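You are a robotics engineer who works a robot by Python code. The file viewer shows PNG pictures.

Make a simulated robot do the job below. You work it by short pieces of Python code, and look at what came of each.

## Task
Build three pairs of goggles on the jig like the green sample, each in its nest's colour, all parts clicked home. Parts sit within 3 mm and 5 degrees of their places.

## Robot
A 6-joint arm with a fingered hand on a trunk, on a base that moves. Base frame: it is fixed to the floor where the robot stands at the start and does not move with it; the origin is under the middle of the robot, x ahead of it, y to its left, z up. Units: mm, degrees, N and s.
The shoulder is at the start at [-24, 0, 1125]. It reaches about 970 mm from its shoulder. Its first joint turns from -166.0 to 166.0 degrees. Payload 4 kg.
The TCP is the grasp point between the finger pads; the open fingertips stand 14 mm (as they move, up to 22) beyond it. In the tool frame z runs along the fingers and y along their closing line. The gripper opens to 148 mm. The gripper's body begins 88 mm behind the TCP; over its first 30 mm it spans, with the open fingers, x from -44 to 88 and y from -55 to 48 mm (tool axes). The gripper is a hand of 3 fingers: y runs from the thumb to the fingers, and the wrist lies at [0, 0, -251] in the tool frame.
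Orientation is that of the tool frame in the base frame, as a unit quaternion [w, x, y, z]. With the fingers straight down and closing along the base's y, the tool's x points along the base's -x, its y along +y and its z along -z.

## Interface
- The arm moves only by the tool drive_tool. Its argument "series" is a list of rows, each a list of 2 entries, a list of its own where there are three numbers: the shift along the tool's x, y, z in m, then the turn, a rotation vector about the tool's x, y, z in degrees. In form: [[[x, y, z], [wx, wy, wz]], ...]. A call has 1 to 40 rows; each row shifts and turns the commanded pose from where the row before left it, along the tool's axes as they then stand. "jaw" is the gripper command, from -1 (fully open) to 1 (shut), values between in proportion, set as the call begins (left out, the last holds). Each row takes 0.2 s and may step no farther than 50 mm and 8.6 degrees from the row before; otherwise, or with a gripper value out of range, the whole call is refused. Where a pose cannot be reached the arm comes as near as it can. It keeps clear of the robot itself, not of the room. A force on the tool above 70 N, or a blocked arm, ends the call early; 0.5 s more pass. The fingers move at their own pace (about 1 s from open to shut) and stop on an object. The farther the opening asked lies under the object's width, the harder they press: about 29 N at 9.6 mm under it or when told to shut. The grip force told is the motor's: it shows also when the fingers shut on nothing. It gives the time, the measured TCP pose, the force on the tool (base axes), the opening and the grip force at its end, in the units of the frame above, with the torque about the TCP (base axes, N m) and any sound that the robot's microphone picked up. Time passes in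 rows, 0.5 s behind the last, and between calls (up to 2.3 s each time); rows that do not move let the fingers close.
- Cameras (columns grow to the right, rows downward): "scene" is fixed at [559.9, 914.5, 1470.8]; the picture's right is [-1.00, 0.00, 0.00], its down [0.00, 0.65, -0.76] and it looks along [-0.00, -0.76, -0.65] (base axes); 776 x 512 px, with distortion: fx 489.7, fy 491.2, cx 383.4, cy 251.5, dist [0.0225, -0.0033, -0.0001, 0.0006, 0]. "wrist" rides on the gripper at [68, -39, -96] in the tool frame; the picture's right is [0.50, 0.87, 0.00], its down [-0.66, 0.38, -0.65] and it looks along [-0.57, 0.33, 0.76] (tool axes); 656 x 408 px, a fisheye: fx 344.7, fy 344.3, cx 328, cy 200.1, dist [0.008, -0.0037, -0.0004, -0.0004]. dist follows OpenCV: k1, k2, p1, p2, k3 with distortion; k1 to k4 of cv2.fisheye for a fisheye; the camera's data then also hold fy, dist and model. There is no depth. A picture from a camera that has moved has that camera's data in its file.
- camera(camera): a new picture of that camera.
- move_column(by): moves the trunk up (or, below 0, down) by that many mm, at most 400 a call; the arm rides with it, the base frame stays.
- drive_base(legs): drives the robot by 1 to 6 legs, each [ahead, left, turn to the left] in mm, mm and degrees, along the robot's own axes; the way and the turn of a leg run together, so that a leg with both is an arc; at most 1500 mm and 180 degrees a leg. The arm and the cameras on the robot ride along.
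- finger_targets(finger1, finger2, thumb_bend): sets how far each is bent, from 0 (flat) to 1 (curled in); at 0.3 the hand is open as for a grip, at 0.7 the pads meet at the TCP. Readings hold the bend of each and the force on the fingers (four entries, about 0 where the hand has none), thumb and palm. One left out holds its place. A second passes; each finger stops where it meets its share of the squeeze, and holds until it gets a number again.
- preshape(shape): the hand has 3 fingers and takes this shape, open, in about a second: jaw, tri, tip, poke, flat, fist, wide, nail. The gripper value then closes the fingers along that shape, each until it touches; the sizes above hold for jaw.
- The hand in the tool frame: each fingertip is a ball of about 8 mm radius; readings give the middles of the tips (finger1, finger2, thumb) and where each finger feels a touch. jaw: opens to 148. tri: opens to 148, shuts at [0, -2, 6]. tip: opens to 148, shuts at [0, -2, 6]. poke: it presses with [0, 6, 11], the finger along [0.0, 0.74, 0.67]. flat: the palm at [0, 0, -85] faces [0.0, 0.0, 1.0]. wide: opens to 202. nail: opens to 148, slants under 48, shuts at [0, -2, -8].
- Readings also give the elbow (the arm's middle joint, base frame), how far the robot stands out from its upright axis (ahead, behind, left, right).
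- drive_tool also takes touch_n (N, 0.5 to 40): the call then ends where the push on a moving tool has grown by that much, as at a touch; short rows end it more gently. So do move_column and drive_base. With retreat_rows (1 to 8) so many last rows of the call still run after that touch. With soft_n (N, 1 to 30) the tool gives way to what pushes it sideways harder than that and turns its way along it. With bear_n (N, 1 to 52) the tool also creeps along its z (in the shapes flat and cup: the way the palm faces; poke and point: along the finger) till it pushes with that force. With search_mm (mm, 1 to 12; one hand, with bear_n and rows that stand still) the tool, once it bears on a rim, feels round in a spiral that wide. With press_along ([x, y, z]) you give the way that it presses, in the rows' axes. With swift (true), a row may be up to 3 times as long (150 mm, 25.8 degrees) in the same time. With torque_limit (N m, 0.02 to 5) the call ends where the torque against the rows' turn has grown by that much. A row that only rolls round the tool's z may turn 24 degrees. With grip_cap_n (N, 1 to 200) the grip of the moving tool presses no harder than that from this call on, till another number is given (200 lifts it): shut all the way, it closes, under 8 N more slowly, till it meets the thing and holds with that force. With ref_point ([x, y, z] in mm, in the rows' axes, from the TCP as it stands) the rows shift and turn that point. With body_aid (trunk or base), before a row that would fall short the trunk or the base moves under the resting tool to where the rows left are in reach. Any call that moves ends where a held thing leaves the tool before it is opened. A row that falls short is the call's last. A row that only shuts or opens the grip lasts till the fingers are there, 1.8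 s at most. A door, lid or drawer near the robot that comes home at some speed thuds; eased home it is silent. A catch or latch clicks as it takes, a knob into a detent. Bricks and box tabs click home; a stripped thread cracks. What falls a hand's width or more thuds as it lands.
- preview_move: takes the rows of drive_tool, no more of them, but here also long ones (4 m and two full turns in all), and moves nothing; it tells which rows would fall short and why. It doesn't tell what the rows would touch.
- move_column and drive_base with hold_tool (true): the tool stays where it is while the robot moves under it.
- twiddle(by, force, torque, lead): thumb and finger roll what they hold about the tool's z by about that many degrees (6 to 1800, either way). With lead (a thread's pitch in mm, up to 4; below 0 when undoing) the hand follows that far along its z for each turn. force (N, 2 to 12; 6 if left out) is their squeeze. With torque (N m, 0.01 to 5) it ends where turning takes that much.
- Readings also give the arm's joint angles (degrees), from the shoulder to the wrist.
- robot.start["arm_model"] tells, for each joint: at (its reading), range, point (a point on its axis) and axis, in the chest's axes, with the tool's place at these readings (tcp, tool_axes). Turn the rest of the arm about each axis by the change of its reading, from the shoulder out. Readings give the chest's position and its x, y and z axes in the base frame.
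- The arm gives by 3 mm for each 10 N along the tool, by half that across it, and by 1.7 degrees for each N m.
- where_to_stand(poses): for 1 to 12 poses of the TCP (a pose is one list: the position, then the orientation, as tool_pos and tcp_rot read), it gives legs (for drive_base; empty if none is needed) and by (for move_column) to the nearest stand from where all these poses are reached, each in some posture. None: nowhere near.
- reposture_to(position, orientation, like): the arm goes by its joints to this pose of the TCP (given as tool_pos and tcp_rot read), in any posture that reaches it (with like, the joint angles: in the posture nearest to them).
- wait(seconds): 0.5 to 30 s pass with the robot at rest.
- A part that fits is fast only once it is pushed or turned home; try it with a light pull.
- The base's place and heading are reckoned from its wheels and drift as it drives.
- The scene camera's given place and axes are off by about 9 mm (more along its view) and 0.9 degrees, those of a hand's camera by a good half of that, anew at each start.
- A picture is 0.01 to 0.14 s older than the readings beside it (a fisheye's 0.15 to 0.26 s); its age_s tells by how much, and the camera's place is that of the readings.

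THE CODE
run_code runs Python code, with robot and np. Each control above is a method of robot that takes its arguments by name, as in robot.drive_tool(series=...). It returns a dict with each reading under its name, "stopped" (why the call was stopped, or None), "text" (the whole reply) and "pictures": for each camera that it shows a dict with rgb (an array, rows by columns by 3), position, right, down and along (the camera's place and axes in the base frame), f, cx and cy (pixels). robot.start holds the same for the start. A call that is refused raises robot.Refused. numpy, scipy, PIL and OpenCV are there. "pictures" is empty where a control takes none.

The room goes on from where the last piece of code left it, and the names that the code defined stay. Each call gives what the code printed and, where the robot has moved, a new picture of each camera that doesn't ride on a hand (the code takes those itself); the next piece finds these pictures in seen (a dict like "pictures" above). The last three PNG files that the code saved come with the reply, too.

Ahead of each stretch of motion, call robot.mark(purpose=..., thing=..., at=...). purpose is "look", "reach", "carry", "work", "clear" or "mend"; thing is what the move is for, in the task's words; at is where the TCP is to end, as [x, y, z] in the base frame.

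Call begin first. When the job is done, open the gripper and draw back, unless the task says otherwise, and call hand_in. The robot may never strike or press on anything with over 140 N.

Request:
begin()

```text
The code runs in /workdir/runs/start0.
time: 0.0
tool_pos: [383.2, -220.5, 1079.9]
tcp_rot: [0.0, -0.001, 1.0, 0.0]
wrist_force: [-0.8, -0.3, -0.2]
wrist_torque: [0.0, -0.02, -0.02]
opening: 148.0
finger_force: 0.0
shape: jaw
bend: [0.3, 0.3, 0.3]
finger forces: [0.0, 0.0, 0.1, 0.1, 0.1, 0.1]
fingertips: [[70.5, 41.5, 6.3], [-71.0, 40.5, 5.9], [-0.5, -82.3, 6.3]]
joint angles: [30.2, 10.4, 0.0, 103.2, 4.4, 59.8, -122.2]
elbow: [111.8, -50.5, 1473.6]
trunk travel left (down, up): [-275.0, 42.0]
robot x, y, heading: [-1.0, 2.2, 0.0]
stands out: [467.0, 278.0, 342.0, 311.0]
chest position: [-54.5, 1.0, 1128.4]
chest axes: [[0.9912, 0.0, -0.1322], [0.0, 1.0, 0.0], [0.1322, 0.0, 0.9912]]
at 0 s; pictures: scene
```

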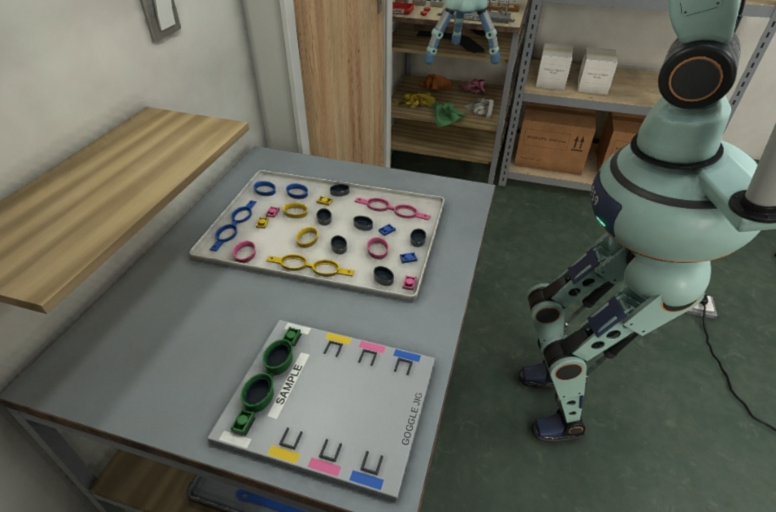

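```python
import cv2, json
from PIL import Image
print(robot.start.keys())
for k,v in robot.start.items():
    if k not in('pictures','text'): print(k, v)
p=robot.start['pictures']['scene']
print({k:v for k,v in p.items() if k!='rgb'})
w=robot.camera(camera='wrist')
print(w.keys())
pw=w['pictures']['wrist']
print({k:v for k,v in pw.items() if k!='rgb'})
Image.fromarray(pw['rgb']).resize((1312,816),Image.LANCZOS).save('w0.png')
im=Image.fromarray(p['rgb'])
im.crop((180,150,470,310)).resize((1450,800),Image.LANCZOS).save('tray.png')
im.crop((190,300,460,510)).resize((1350,1050),Image.LANCZOS).save('jig.png')
```

```text
dict_keys(['stopped', 'text', 'time', 'tool_pos', 'tcp_rot', 'wrist_force', 'wrist_torque', 'opening', 'finger_force', 'shape', 'bend', 'finger forces', 'fingertips', 'joint angles', 'elbow', 'trunk travel left (down, up)', 'robot x, y, heading', 'stands out', 'chest position', 'chest axes', 'pictures', 'arm_model'])
stopped None
time 0.0
tool_pos [383.2, -220.5, 1079.9]
tcp_rot [0.0, -0.001, 1.0, 0.0]
wrist_force [-0.8, -0.3, -0.2]
wrist_torque [0.0, -0.02, -0.02]
opening 148.0
finger_force 0.0
shape jaw
bend [0.3, 0.3, 0.3]
finger forces [0.0, 0.0, 0.1, 0.1, 0.1, 0.1]
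fingertips [[70.5, 41.5, 6.3], [-71.0, 40.5, 5.9], [-0.5, -82.3, 6.3]]
joint angles [30.2, 10.4, 0.0, 103.2, 4.4, 59.8, -122.2]
elbow [111.8, -50.5, 1473.6]
trunk travel left (down, up) [-275.0, 42.0]
robot x, y, heading [-1.0, 2.2, 0.0]
stands out [467.0, 278.0, 342.0, 311.0]
chest position [-54.5, 1.0, 1128.4]
chest axes [[0.9912, 0.0, -0.1322], [0.0, 1.0, 0.0], [0.1322, 0.0, 0.9912]]
arm_model {'at': [30.23, 10.42, 0.0, 103.23, 4.43, 59.83, -122.24], 'range': [[-164.0, 164.0], [-84.0, 118.0], [0.0, 0.0], [2.0, 147.0], [-164.0, 164.0], [-115.0, 115.0], [-172.0, 172.0]], 'point': [[30.0, 0.0, -167.5], [30.0, 0.0, 0.0], [47.6, -10.2, 110.5], [120.8, -52.9, 361.3], [221.5, -111.6, 351.8], [407.5, -220.0, 257.5], [416.8, -220.0, 188.1]], 'axis': [[0.0, 0.0, -1.0], [0.5035, 0.864, 0.0], [0.0, 0.0, 0.0], [0.5035, 0.864, 0.0], [0.7914, -0.4612, -0.4012], [0.5288, 0.8458, 0.0708], [0.1325, 0.0001, -0.9912]], 'slides': [False, False, False, False, False, False, False], 'tcp': [440.7, -220.0, 9.1], 'tool_axes': [[-0.9912, 0.0, -0.1325], [0.0, 1.0, 0.0001], [0.1325, 0.0001, -0.9912]]}
{'position': array([ 559.9,  914.5, 1470.8]), 'right': array([-1.    ,  0.0011,  0.    ]), 'down': array([ 7.000e-04,  6.542e-01, -7.563e-01]), 'along': array([-0.0008, -0.7563, -0.6542]), 'f': 489.7, 'cx': 383.4, 'cy': 251.5, 'fy': 491.2, 'dist': array([ 0.0225, -0.0033, -0.0001,  0.0006,  0.    ]), 'model': 'radial', 'age_s': 0.124}
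dict_keys(['stopped', 'text', 'taken', 'pictures'])
{'position': array([ 315.8, -259.8, 1174.7]), 'right': array([-0.4991,  0.8665,  0.    ]), 'down': array([0.6558, 0.3777, 0.6538]), 'along': array([ 0.5665,  0.3264, -0.7567]), 'f': 344.7, 'cx': 328.0, 'cy': 200.1, 'fy': 344.3, 'dist': array([ 0.008 , -0.0037, -0.0004, -0.0004]), 'model': 'fisheye', 'age_s': 0.21}
at 0 s; pictures: w0.png, tray.png, jig.png
```

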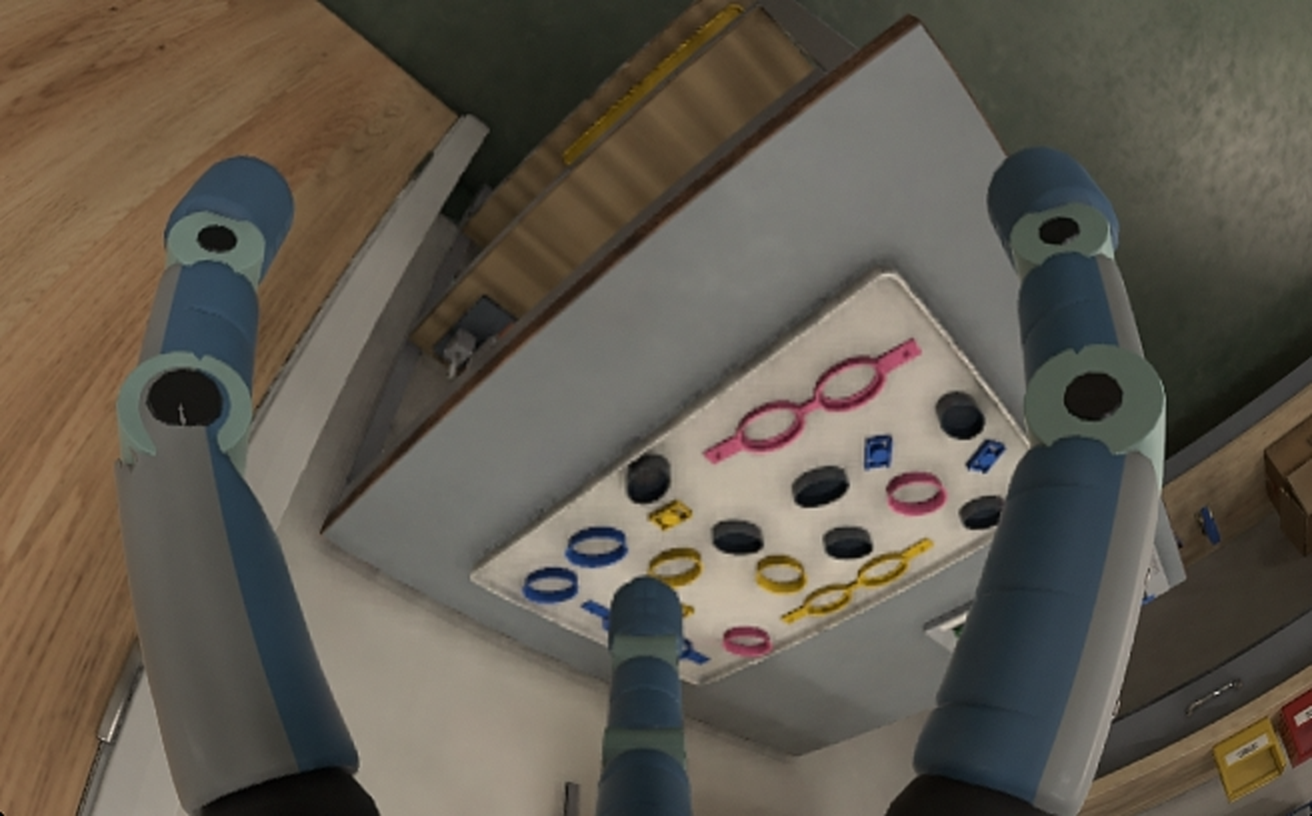

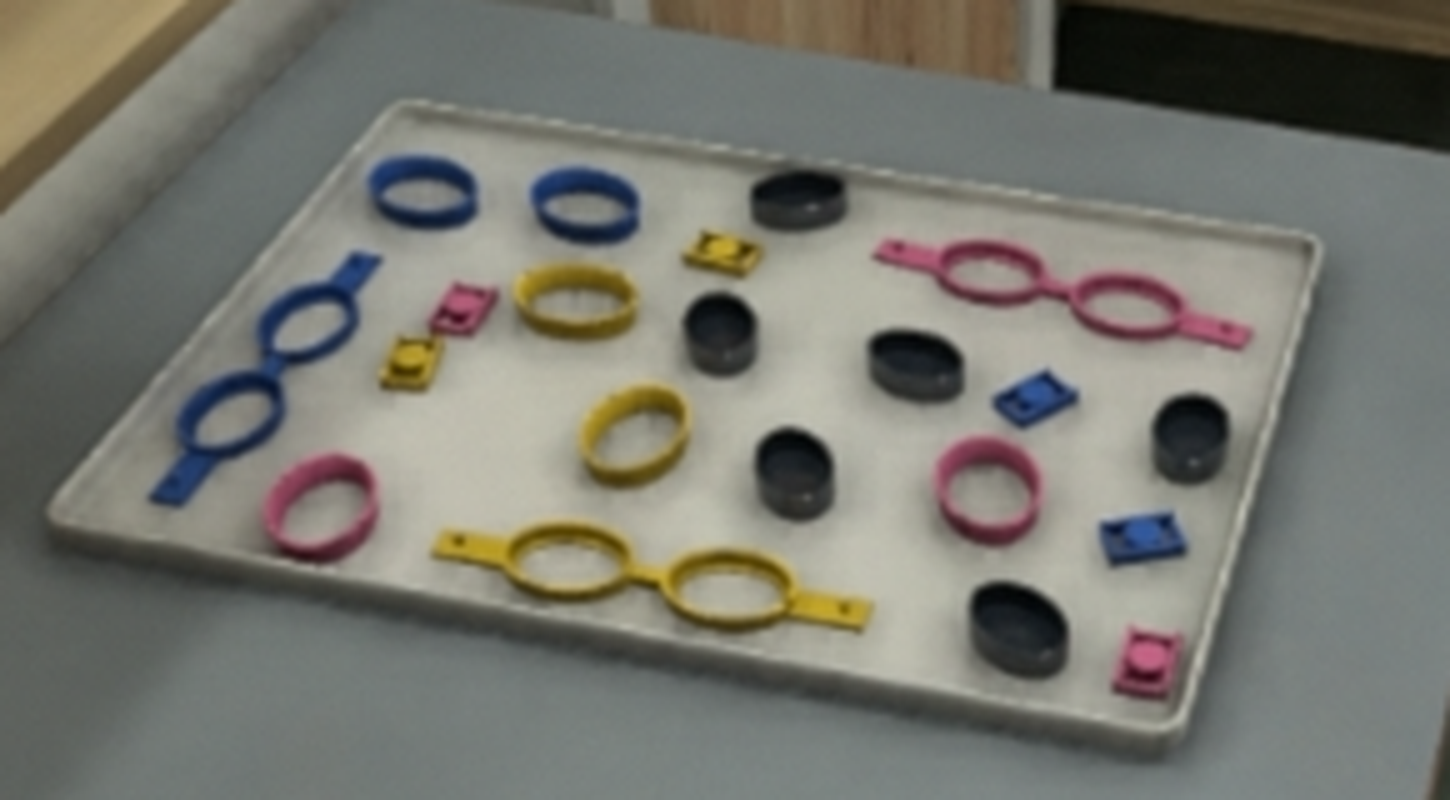

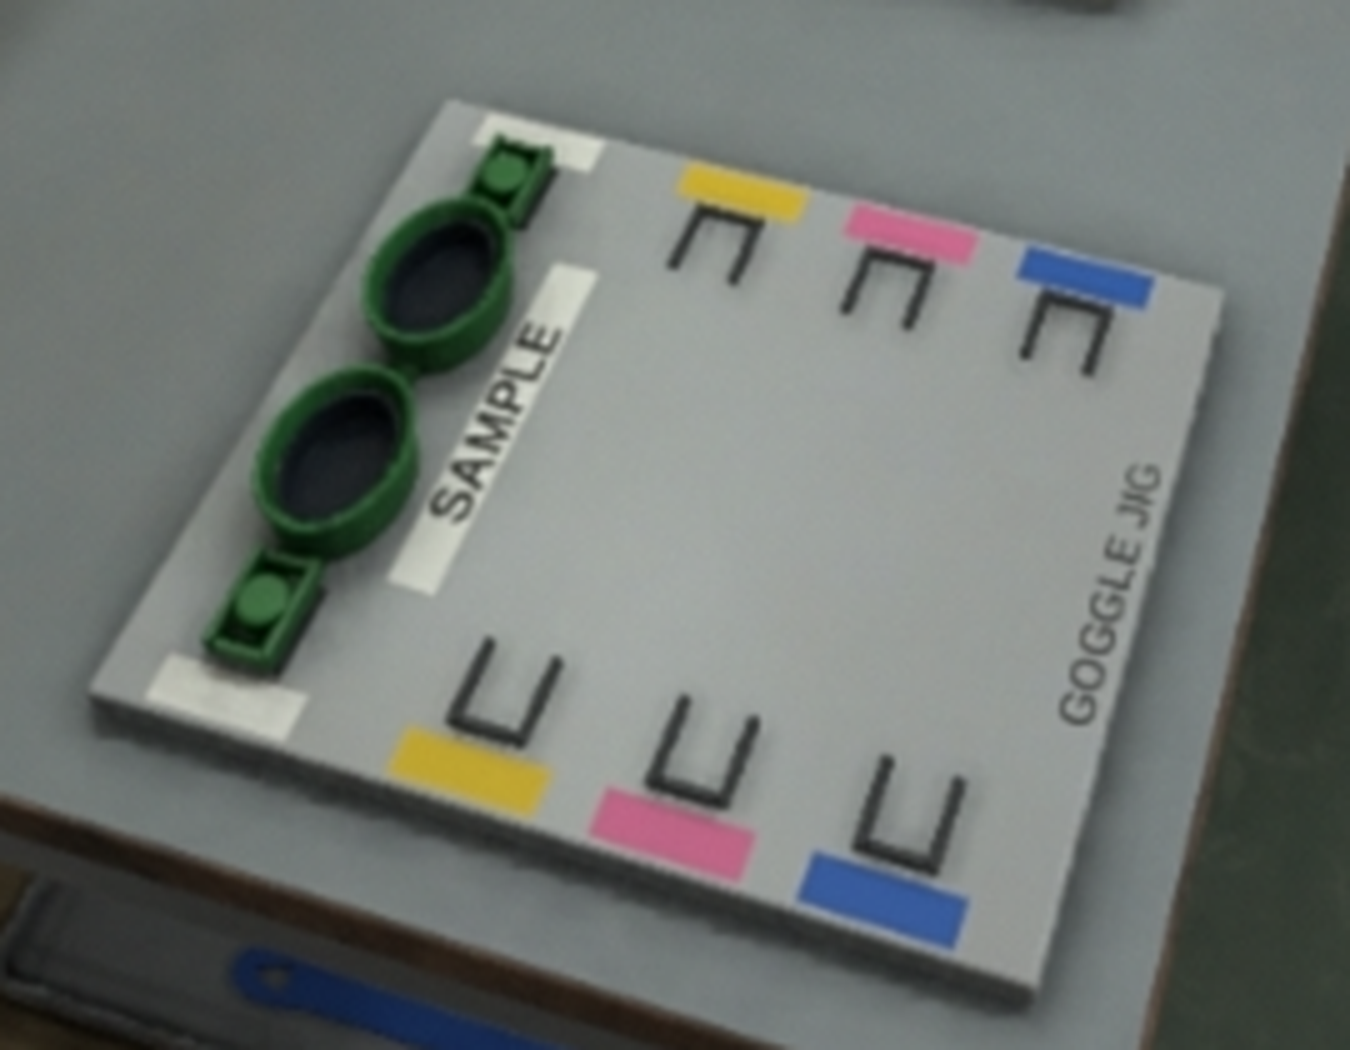

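```python
from scipy.spatial.transform import Rotation as Rot
from scipy.optimize import least_squares
def Kmat(p): return np.array([[p['f'],0,p['cx']],[0,p['fy'],p['cy']],[0,0,1.]])
def Rc(p):
    R=np.array([p['right'],p['down'],p['along']],float).T
    u,s,vt=np.linalg.svd(R); return u@vt
def rays(p,uv):
    uv=np.array(uv,float).reshape(-1,1,2)
    if p['model']=='fisheye':
        x=(uv[:,0,0]-p['cx'])/p['f']; y=(uv[:,0,1]-p['cy'])/p['fy']
        td=np.hypot(x,y); t=td.copy(); k=p['dist']
        for i in range(10):
            t=td/(1+k[0]*t**2+k[1]*t**4+k[2]*t**6+k[3]*t**8)
        s=np.sin(t)/np.maximum(td,1e-9)
        d=np.c_[x*s,y*s,np.cos(t)]
    else:
        n=cv2.undistortPoints(uv,Kmat(p),np.array(p['dist'])).reshape(-1,2)
        d=np.c_[n,np.ones(len(n))]; d/=np.linalg.norm(d,axis=1)[:,None]
    return d@Rc(p).T
def proj(p,X):
    X=np.array(X,float).reshape(-1,3)
    c=(X-p['position'])@Rc(p); k=p['dist']
    if p['model']=='fisheye':
        r=np.hypot(c[:,0],c[:,1]); t=np.arctan2(r,c[:,2])
        td=t*(1+k[0]*t**2+k[1]*t**4+k[2]*t**6+k[3]*t**8)
        s=td/np.maximum(r,1e-9)
        return np.c_[p['f']*c[:,0]*s+p['cx'],p['fy']*c[:,1]*s+p['cy']]
    x=c[:,0]/c[:,2]; y=c[:,1]/c[:,2]; r2=x*x+y*y
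    m=1+k[0]*r2+k[1]*r2**2+k[4]*r2**3
    xd=x*m+2*k[2]*x*y+k[3]*(r2+2*x*x); yd=y*m+k[2]*(r2+2*y*y)+2*k[3]*x*y
    return np.c_[p['f']*xd+p['cx'],p['fy']*yd+p['cy']]
def onz(p,uv,z):
    d=rays(p,uv); t=(z-p['position'][2])/d[:,2]
    return p['position']+d*t[:,None]
def tri(obs):
    A=np.zeros((3,3));b=np.zeros(3)
    for p,uv in obs:
        d=rays(p,uv)[0]; M=np.eye(3)-np.outer(d,d); A+=M; b+=M@p['position']
    X=np.linalg.solve(A,b)
    return X,[np.round(proj(p,X)[0]-uv,1) for p,uv in obs]
def snap(cam,n=4):
    ps=[robot.camera(camera=cam)['pictures'][cam] for i in range(n)]
    p=dict(ps[-1]); p['rgb']=np.mean([q['rgb'].astype(np.float32) for q in ps],0)
    return p
def save(img,name,scale=1):
    a=np.clip(img,0,255).astype(np.uint8)
    if scale!=1: a=cv2.resize(a,None,fx=scale,fy=scale,interpolation=cv2.INTER_CUBIC)
    Image.fromarray(a).save(name)
def ortho(p,x0,x1,y0,y1,z,s=3,grid=50):
    # picture: up = +x, left = +y
    xs=np.arange(x1,x0,-1/s); ys=np.arange(y1,y0,-1/s)
    Y,X=np.meshgrid(ys,xs)
    uv=proj(p,np.c_[X.ravel(),Y.ravel(),np.full(X.size,z)]).astype(np.float32)
    o=cv2.remap(p['rgb'].astype(np.float32),uv[:,0].reshape(X.shape),uv[:,1].reshape(X.shape),cv2.INTER_CUBIC)
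    o=np.clip(o,0,255).astype(np.uint8).copy()
    if grid:
        for x in np.arange(np.ceil(x0/grid)*grid,x1,grid):
            r=int(round((x1-x)*s)); cv2.line(o,(0,r),(12,r),(255,0,0),1); cv2.putText(o,str(int(x)),(14,r+4),0,0.45,(255,0,0),1)
        for y in np.arange(np.ceil(y0/grid)*grid,y1,grid):
            c=int(round((y1-y)*s)); cv2.line(o,(c,0),(c,12),(255,0,0),1); cv2.putText(o,str(int(y)),(c-14,26),0,0.45,(255,0,0),1)
        for x in np.arange(np.ceil(x0/grid)*grid,x1,grid):
            for y in np.arange(np.ceil(y0/grid)*grid,y1,grid):
                cv2.circle(o,(int(round((y1-y)*s)),int(round((x1-x)*s))),1,(255,0,0),-1)
    return o
S0=snap('scene',8); W0=snap('wrist',8)
def sc(u,v): return (180+(u+.5)/5-.5,150+(v+.5)/5-.5)
def wc(u,v): return ((u+.5)/2-.5,(v+.5)/2-.5)
for n,a,b in [('pinkhole1',sc(898,247),wc(717,455)),('pinkhole2',sc(1228,329),wc(907,351)),('blueclip',sc(1036,395),wc(878,451)),('yclip',sc(722,248),wc(670,514)),('blueclip2',sc(1143,530),wc(986,456)),('tabcorner',(494,185),wc(912,16)),('tabcorner2',(259,147),wc(322,530)),('tabcorner3',(0,400),wc(797,755))]:
    print(n,tri([(S0,a),(W0,b)]))
```

```text
pinkhole1 (array([614.5803958 , -36.05213676, 810.1724493 ]), [array([0.5, 0.3]), array([-0.6,  0.7])])
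pinkhole2 (array([464.43066778,  25.08939554, 808.72156485]), [array([0.1, 0. ]), array([-0.1,  0.1])])
blueclip (array([550.31165865,  73.54932656, 808.49492478]), [array([0.6, 0.3]), array([-0.6,  0.6])])
yclip (array([694.91608141, -31.41825718, 810.6910184 ]), [array([1.3, 1.1]), array([-1.5,  1.8])])
blueclip2 (array([507.49589104, 162.66101139, 808.96846234]), [array([0.4, 0.1]), array([-0.4,  0.4])])
tabcorner (array([ 286.83870287, -114.49545202,  798.11002276]), [array([-1.1,  0. ]), array([ 1.7, -1.5])])
tabcorner2 (array([ 900.21504421, -295.23935006,  801.71396604]), [array([0.5, 0.7]), array([-0.7,  0.9])])
tabcorner3 (array([1152.03443871,  483.56245857,  792.21192282]), [array([1.6, 1.3]), array([-0.5,  0.8])])
at 0 s; pictures: none, as the robot has not moved
```

```python
Image.fromarray(ortho(S0,380,920,-150,560,808,s=2)).save('o_scene.png')
Image.fromarray(ortho(W0,380,920,-150,300,808,s=2)).save('o_wrist.png')
print(robot.start['text'])
```

```text
time: 0.0
tool_pos: [383.2, -220.5, 1079.9]
tcp_rot: [0.0, -0.001, 1.0, 0.0]
wrist_force: [-0.8, -0.3, -0.2]
wrist_torque: [0.0, -0.02, -0.02]
opening: 148.0
finger_force: 0.0
shape: jaw
bend: [0.3, 0.3, 0.3]
finger forces: [0.0, 0.0, 0.1, 0.1, 0.1, 0.1]
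fingertips: [[70.5, 41.5, 6.3], [-71.0, 40.5, 5.9], [-0.5, -82.3, 6.3]]
joint angles: [30.2, 10.4, 0.0, 103.2, 4.4, 59.8, -122.2]
elbow: [111.8, -50.5, 1473.6]
trunk travel left (down, up): [-275.0, 42.0]
robot x, y, heading: [-1.0, 2.2, 0.0]
stands out: [467.0, 278.0, 342.0, 311.0]
chest position: [-54.5, 1.0, 1128.4]
chest axes: [[0.9912, 0.0, -0.1322], [0.0, 1.0, 0.0], [0.1322, 0.0, 0.9912]]
at 0 s; pictures: o_scene.png, o_wrist.png
```

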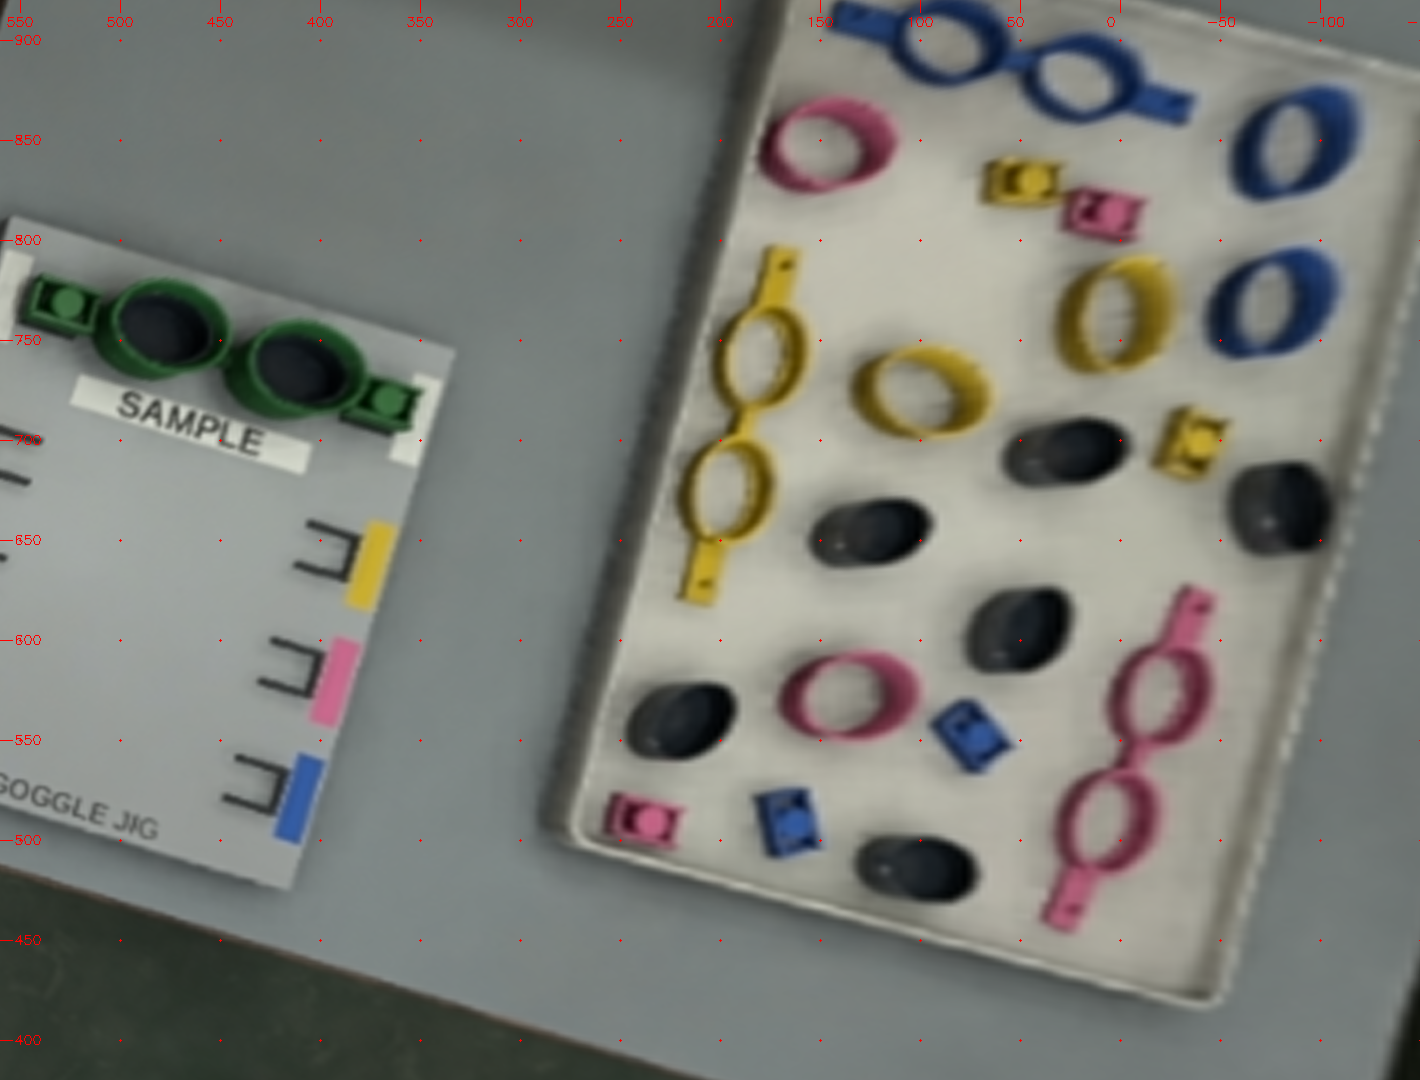

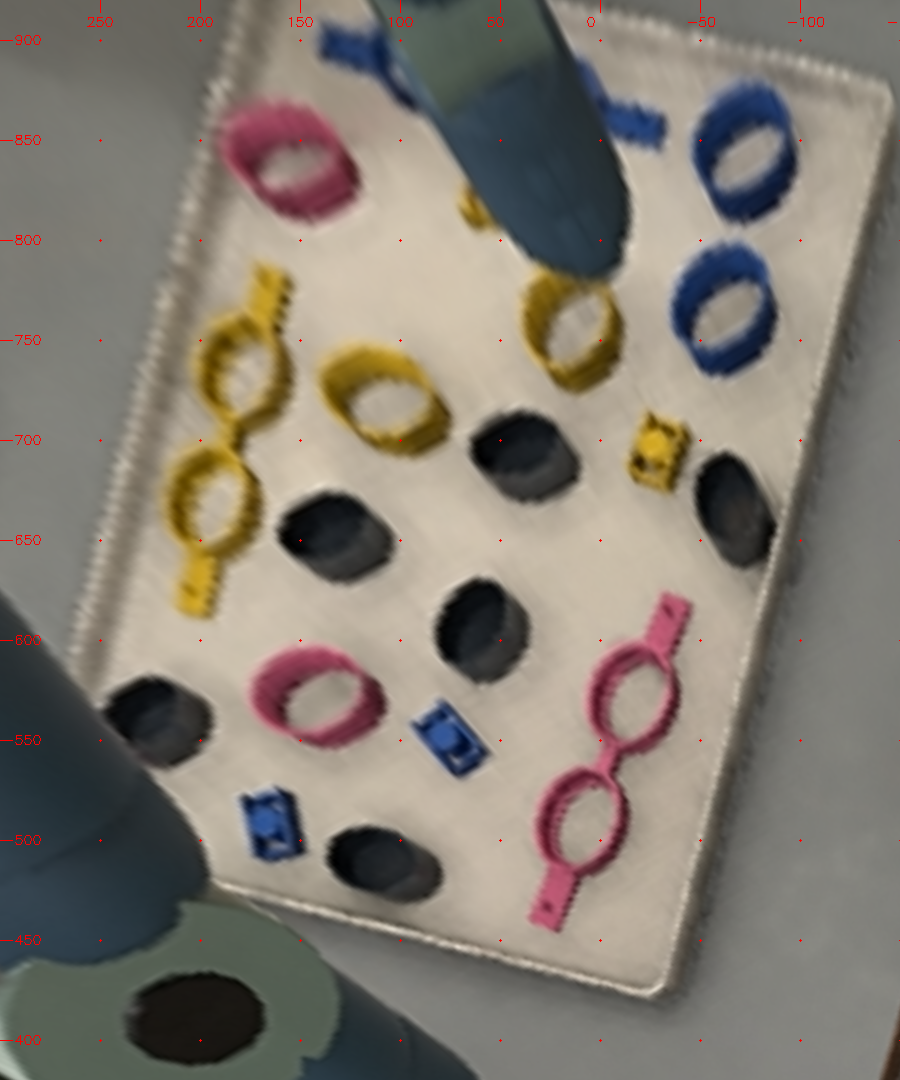

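```python
def ony(p,uv,y):
    d=rays(p,uv); t=(y-p['position'][1])/d[:,1]
    return p['position']+d*t[:,None]
print('feet',onz(S0,[(531,430),(519,377)],30))
print('knee L',ony(S0,[(545,375)],110),'knee R',ony(S0,[(529,305)],-110),'belly',ony(S0,[(591,195)],0))
print('table',onz(S0,[(494,185),(421,511),(259,147),(0,400)],800))
for z in (1050,1100,1150,1200,1250):
    print(z,'shelf',np.round(onz(S0,[(248,123),(149,108),(47,305),(0,218)],z)).tolist())
def qdown(yaw):
    # yaw=0: start orientation (tool y along base +y)
    R=Rot.from_euler('z',yaw,degrees=True)*Rot.from_quat([0,1,0,0])
    q=R.as_quat(); return [q[3],q[0],q[1],q[2]]
poses=[[888,52,812]+qdown(70),[845,-80,812]+qdown(0),[565,570,822]+qdown(70),[685,535,822]+qdown(70),[485,105,812]+qdown(0),[520,410,822]+qdown(70),[845,150,812]+qdown(0)]
r=robot.where_to_stand(poses=poses); print(r['text'])
save(S0['rgb'],'s.png',2)
```

```text
feet [[ 93.4804     107.74371503  30.        ]
 [ 89.4131711  -88.37044248  30.        ]]
knee L [[112.64403082 110.         324.63111986]] knee R [[ 115.27040506 -110.          369.3041489 ]] belly [[9.45486994e+01 1.13686838e-13 8.45928433e+02]]
table [[ 284.8914718  -111.69142814  800.        ]
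 [ 511.03148758  651.20651693  800.        ]
 [ 903.11675576 -302.26696717  800.        ]
 [1148.94906769  486.21796611  800.        ]]
1050 shelf [[813.0, 61.0, 1050.0], [1020.0, -2.0, 1050.0], [949.0, 522.0, 1050.0], [1099.0, 356.0, 1050.0]]
1100 shelf [[783.0, 162.0, 1100.0], [965.0, 107.0, 1100.0], [903.0, 569.0, 1100.0], [1035.0, 422.0, 1100.0]]
1150 shelf [[753.0, 264.0, 1150.0], [910.0, 216.0, 1150.0], [856.0, 615.0, 1150.0], [971.0, 488.0, 1150.0]]
1200 shelf [[723.0, 365.0, 1200.0], [856.0, 325.0, 1200.0], [810.0, 662.0, 1200.0], [907.0, 555.0, 1200.0]]
1250 shelf [[693.0, 466.0, 1250.0], [801.0, 434.0, 1250.0], [764.0, 709.0, 1250.0], [843.0, 621.0, 1250.0]]
legs: None
by: None
at 0 s; pictures: scene, s.png
```

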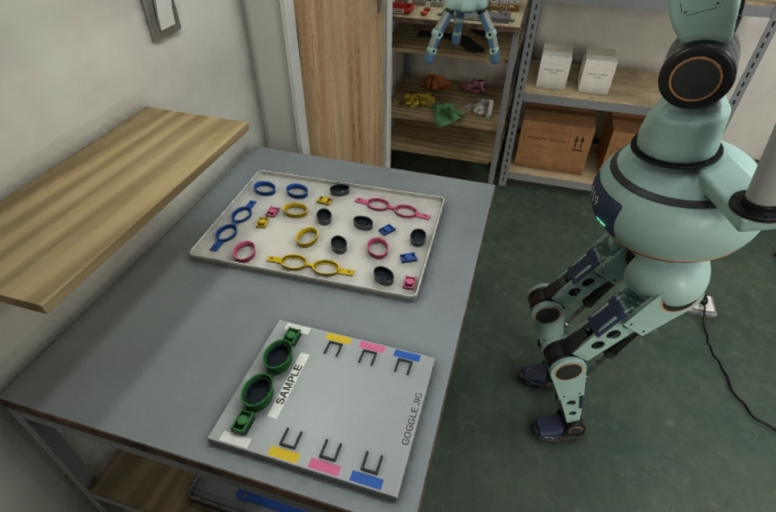

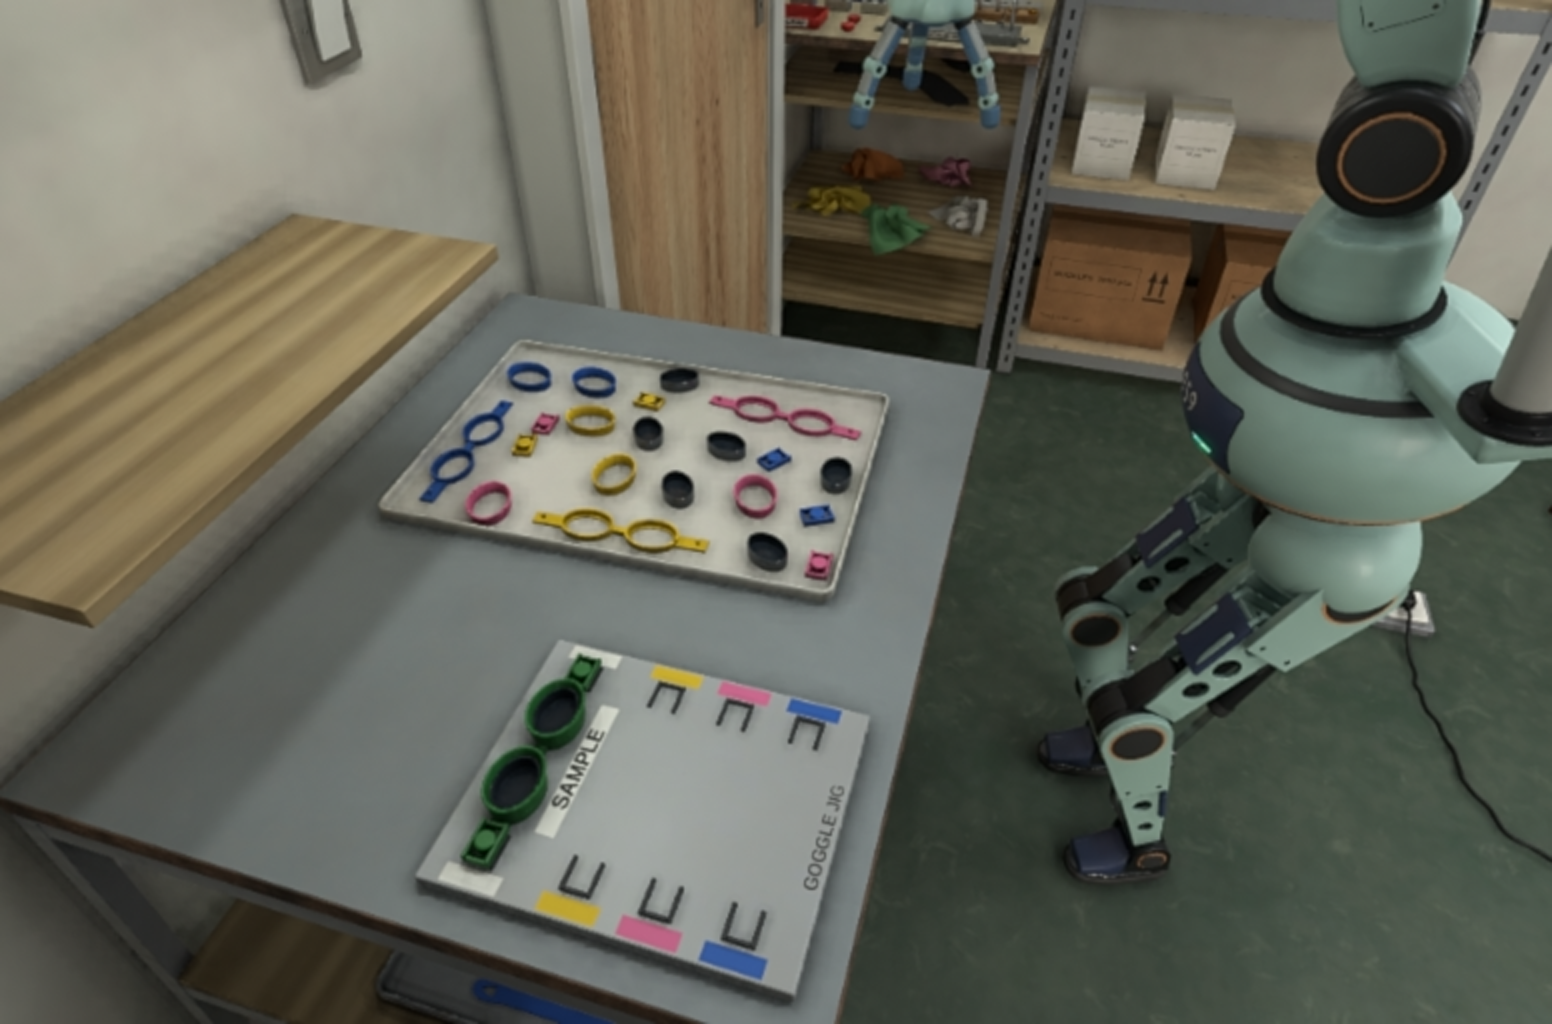

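```python
for idx in ([0],[1],[0,1],[0,1,2],[0,2,3],[2,3,5],[0,1,4],[6,2,3,4,5]):
    r=robot.where_to_stand(poses=[poses[i] for i in idx]); print(idx,r['text'].replace('\n',' | '))
save(W0['rgb'][250:408,150:500],'w.png',4)
```

```text
[0] legs: [[450.0, -450.0, 0.0]] | by: 0.0
[1] legs: [[450.0, -450.0, 0.0]] | by: 0.0
[0, 1] legs: [[450.0, -450.0, 0.0]] | by: 0.0
[0, 1, 2] legs: None | by: None
[0, 2, 3] legs: [[300.0, 375.0, 0.0], [0.0, 0.0, 60.0]] | by: -200.0
[2, 3, 5] legs: [[225.0, 225.0, 0.0]] | by: 0.0
[0, 1, 4] legs: [[450.0, -450.0, 0.0]] | by: 0.0
[6, 2, 3, 4, 5] legs: [[300.0, 300.0, 0.0]] | by: -100.0
at 0 s; pictures: scene, w.png
```

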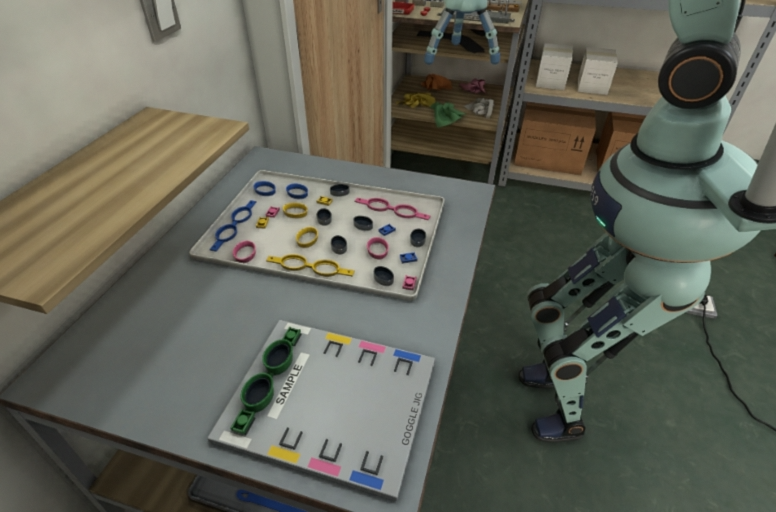

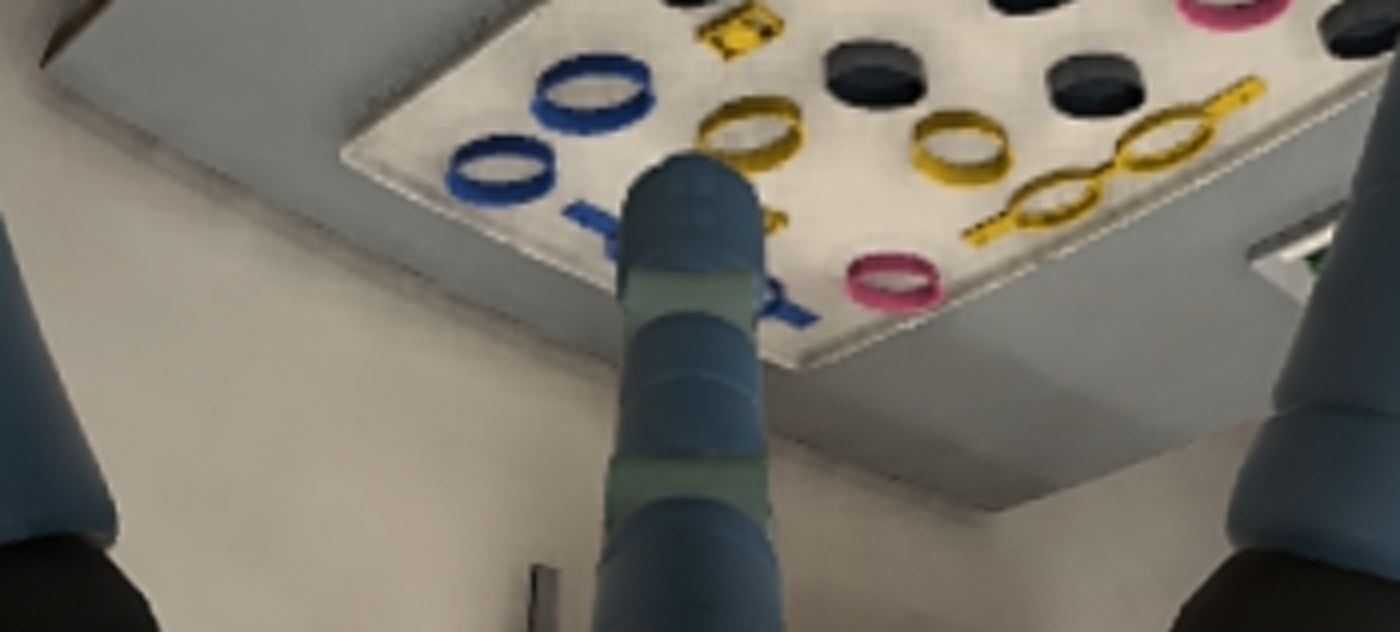

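```python
P0=np.array([286.,-113.]); tv=np.array([0.288,0.9576]); nv=np.array([0.9576,-0.288])
def ds(P): P=np.array(P)[...,:2]-P0; return np.stack([P@nv,P@tv],-1)
def ond(p,uv,d0):
    r=rays(p,uv); t=(d0-ds(p['position'])[0])/(r[:,:2]@nv)
    X=p['position']+r*t[:,None]; return np.round(np.c_[ds(X),X[:,2]])
for d0 in (650,670,700,750):
    print(d0,'bracket',ond(W0,[(286,392),(285,407)],d0).tolist(),'shelf back',ond(S0,[(149,108),(0,197)],d0).tolist())
for z in (1000,1025,1050,1075):
    print(z,np.round(ds(onz(S0,[(248,123),(47,305)],z))).tolist())
AM=robot.start['arm_model']
def fk_chest(q):
    R=np.eye(3); t=np.zeros(3); pts=[]
    for i in range(7):
        a=np.array(AM['axis'][i]); p=np.array(AM['point'][i])
        pts.append(R@p+t)
        if np.linalg.norm(a)<.5: continue
        Ri=Rot.from_rotvec(a/np.linalg.norm(a)*np.radians(q[i]-AM['at'][i])).as_matrix()
        t=R@(p-Ri@p)+t; R=R@Ri
    return R@np.array(AM['tcp'])+t, R@np.array(AM['tool_axes']).T, np.array(pts)
for e in (2,10,20,30,60,103,147):
    q=list(AM['at']); q[3]=e; _,_,pts=fk_chest(q); print(e,np.linalg.norm(pts[5]-pts[1]))
```

```text
650 bracket [[650.0, 350.0, 944.0], [650.0, 350.0, 979.0]] shelf back [[650.0, 339.0, 1062.0], [650.0, 664.0, 1072.0]]
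670 bracket [[670.0, 367.0, 936.0], [670.0, 366.0, 972.0]] shelf back [[670.0, 318.0, 1050.0], [670.0, 653.0, 1060.0]]
700 bracket [[700.0, 392.0, 924.0], [700.0, 391.0, 962.0]] shelf back [[700.0, 286.0, 1032.0], [700.0, 635.0, 1043.0]]
750 bracket [[750.0, 433.0, 904.0], [750.0, 433.0, 945.0]] shelf back [[750.0, 233.0, 1003.0], [750.0, 606.0, 1014.0]]
1000 [[513.0, 229.0], [510.0, 768.0]]
1025 [[484.0, 274.0], [481.0, 783.0]]
1050 [[455.0, 318.0], [452.0, 799.0]]
1075 [[426.0, 362.0], [423.0, 815.0]]
2 721.1764273155749
10 723.8511204351717
20 722.2431508206606
30 715.1471365062664
60 661.6807141213852
103 508.195523029408
147 278.75690436918507
at 0 s; pictures: none, as the robot has not moved
```

```python
LOG=[]
def st(r,keys=('stopped','time','tool_pos','tcp_rot','wrist_force','wrist_torque','opening','finger_force','fingertips','joint angles')):
    global cur
    cur=r; LOG.append({k:v for k,v in r.items() if k!='pictures'})
    print(' | '.join(f"{k}: {r.get(k)}" for k in keys))
    extra={k:v for k,v in r.items() if k not in robot.start and k!='taken'}
    if extra: print('   EXTRA',extra)
robot.mark(purpose='reach',thing='goggle parts on the tray',at=[531,-124,1080])
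r=robot.drive_base(legs=[[198,227,-16.7]]); st(r); print(r['text'])
W1=snap('wrist',6); W1['tool']=(np.array(r['tool_pos']),np.array(r['tcp_rot']))
save(W1['rgb'],'w.png',2)
```

```text
stopped: None | time: 2.5 | tool_pos: [527.3, -124.0, 1079.1] | tcp_rot: [0.0, 0.144, 0.99, -0.001] | wrist_force: [1.0, 0.0, 0.2] | wrist_torque: [-0.03, 0.02, -0.01] | opening: 148.0 | finger_force: 0.0 | fingertips: [[70.5, 41.5, 6.3], [-71.0, 40.5, 5.9], [-0.5, -82.3, 6.3]] | joint angles: [30.2, 10.4, 0.0, 103.2, 4.4, 59.8, -122.2]
time: 2.5
tool_pos: [527.3, -124.0, 1079.1]
tcp_rot: [0.0, 0.144, 0.99, -0.001]
wrist_force: [1.0, 0.0, 0.2]
wrist_torque: [-0.03, 0.02, -0.01]
opening: 148.0
finger_force: 0.0
shape: jaw
bend: [0.3, 0.3, 0.3]
finger forces: [0.0, 0.0, 0.0, 0.1, 0.1, 0.0]
fingertips: [[70.5, 41.5, 6.3], [-71.0, 40.5, 5.9], [-0.5, -82.3, 6.3]]
joint angles: [30.2, 10.4, 0.0, 103.2, 4.4, 59.8, -122.2]
elbow: [313.7, 114.3, 1471.8]
trunk travel left (down, up): [-275.0, 42.0]
robot x, y, heading: [221.3, 197.9, -16.7]
stands out: [467.0, 277.0, 344.0, 310.0]
chest position: [170.2, 211.4, 1129.0]
chest axes: [[0.9497, -0.2835, -0.1331], [0.2859, 0.9583, -0.0011], [0.1278, -0.037, 0.9911]]
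at 3 s; pictures: scene, w.png
```

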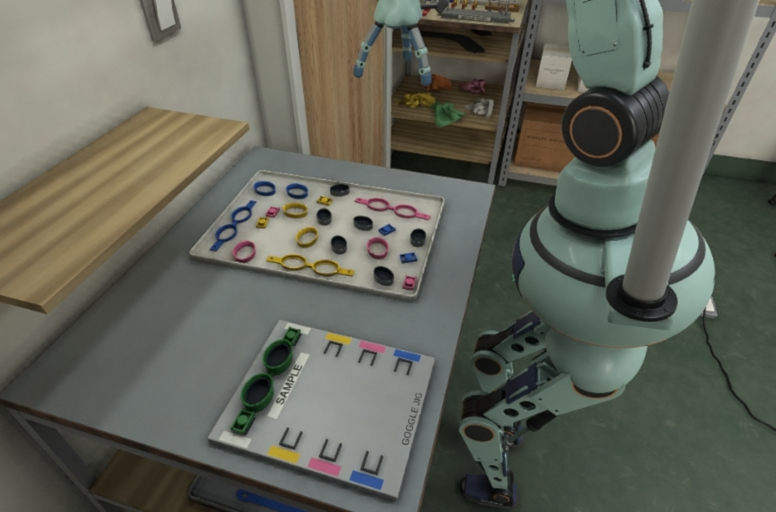

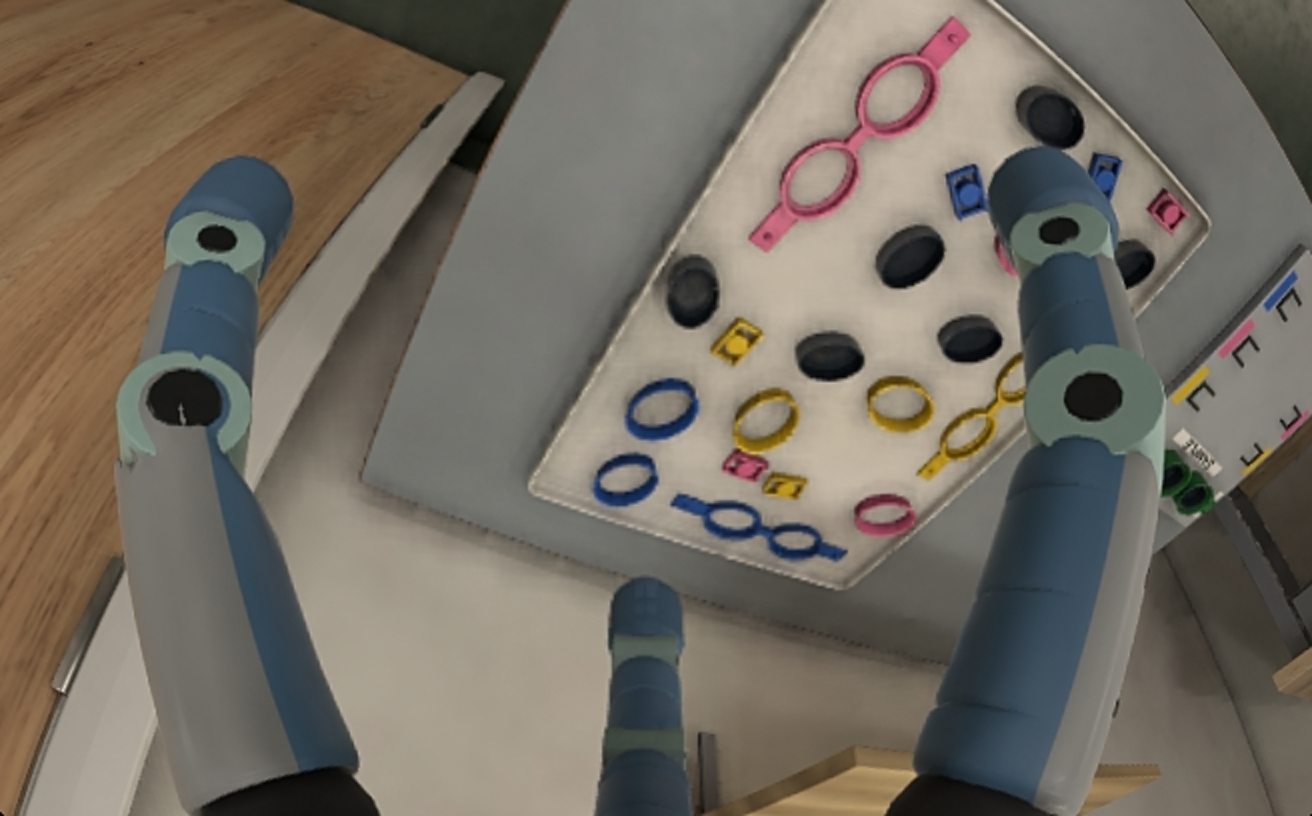

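```python
X,e=tri([(S0,(47,305)),(W1,wc(1160,772))]); print('front-left',X,ds(X),e)
X,e=tri([(W0,(286,392)),(W1,wc(706,734))]); print('bracket',X,ds(X),e)
X,e=tri([(S0,(259,147)),(W1,wc(359,480)),(W0,wc(322,530))]); print('table corner',X,ds(X),e)
save(W1['rgb'][340:408,320:620],'w.png',5)
save(S0['rgb'][90:330,0:280],'s.png',4)
Image.fromarray(ortho(W1,430,940,-150,300,808,s=2.5)).save('o_wrist.png')
```

```text
front-left [ 948.82020599  520.44864501 1042.78229014] [452.28341949 797.48264179] [array([3.6, 3.3]), array([-0.8,  2.3])]
bracket [1016.75664012   37.90312464  941.4844635 ] [656.31245869 354.96274451] [array([-0.1,  0.1]), array([ 0.1, -0.1])]
table corner [ 901.30169347 -294.05992984  803.59958059] [641.35816146   3.8238989 ] [array([-0.1,  0.3]), array([-0.2, -2.4]), array([-0.5,  2.2])]
at 3 s; pictures: w.png, s.png, o_wrist.png
```

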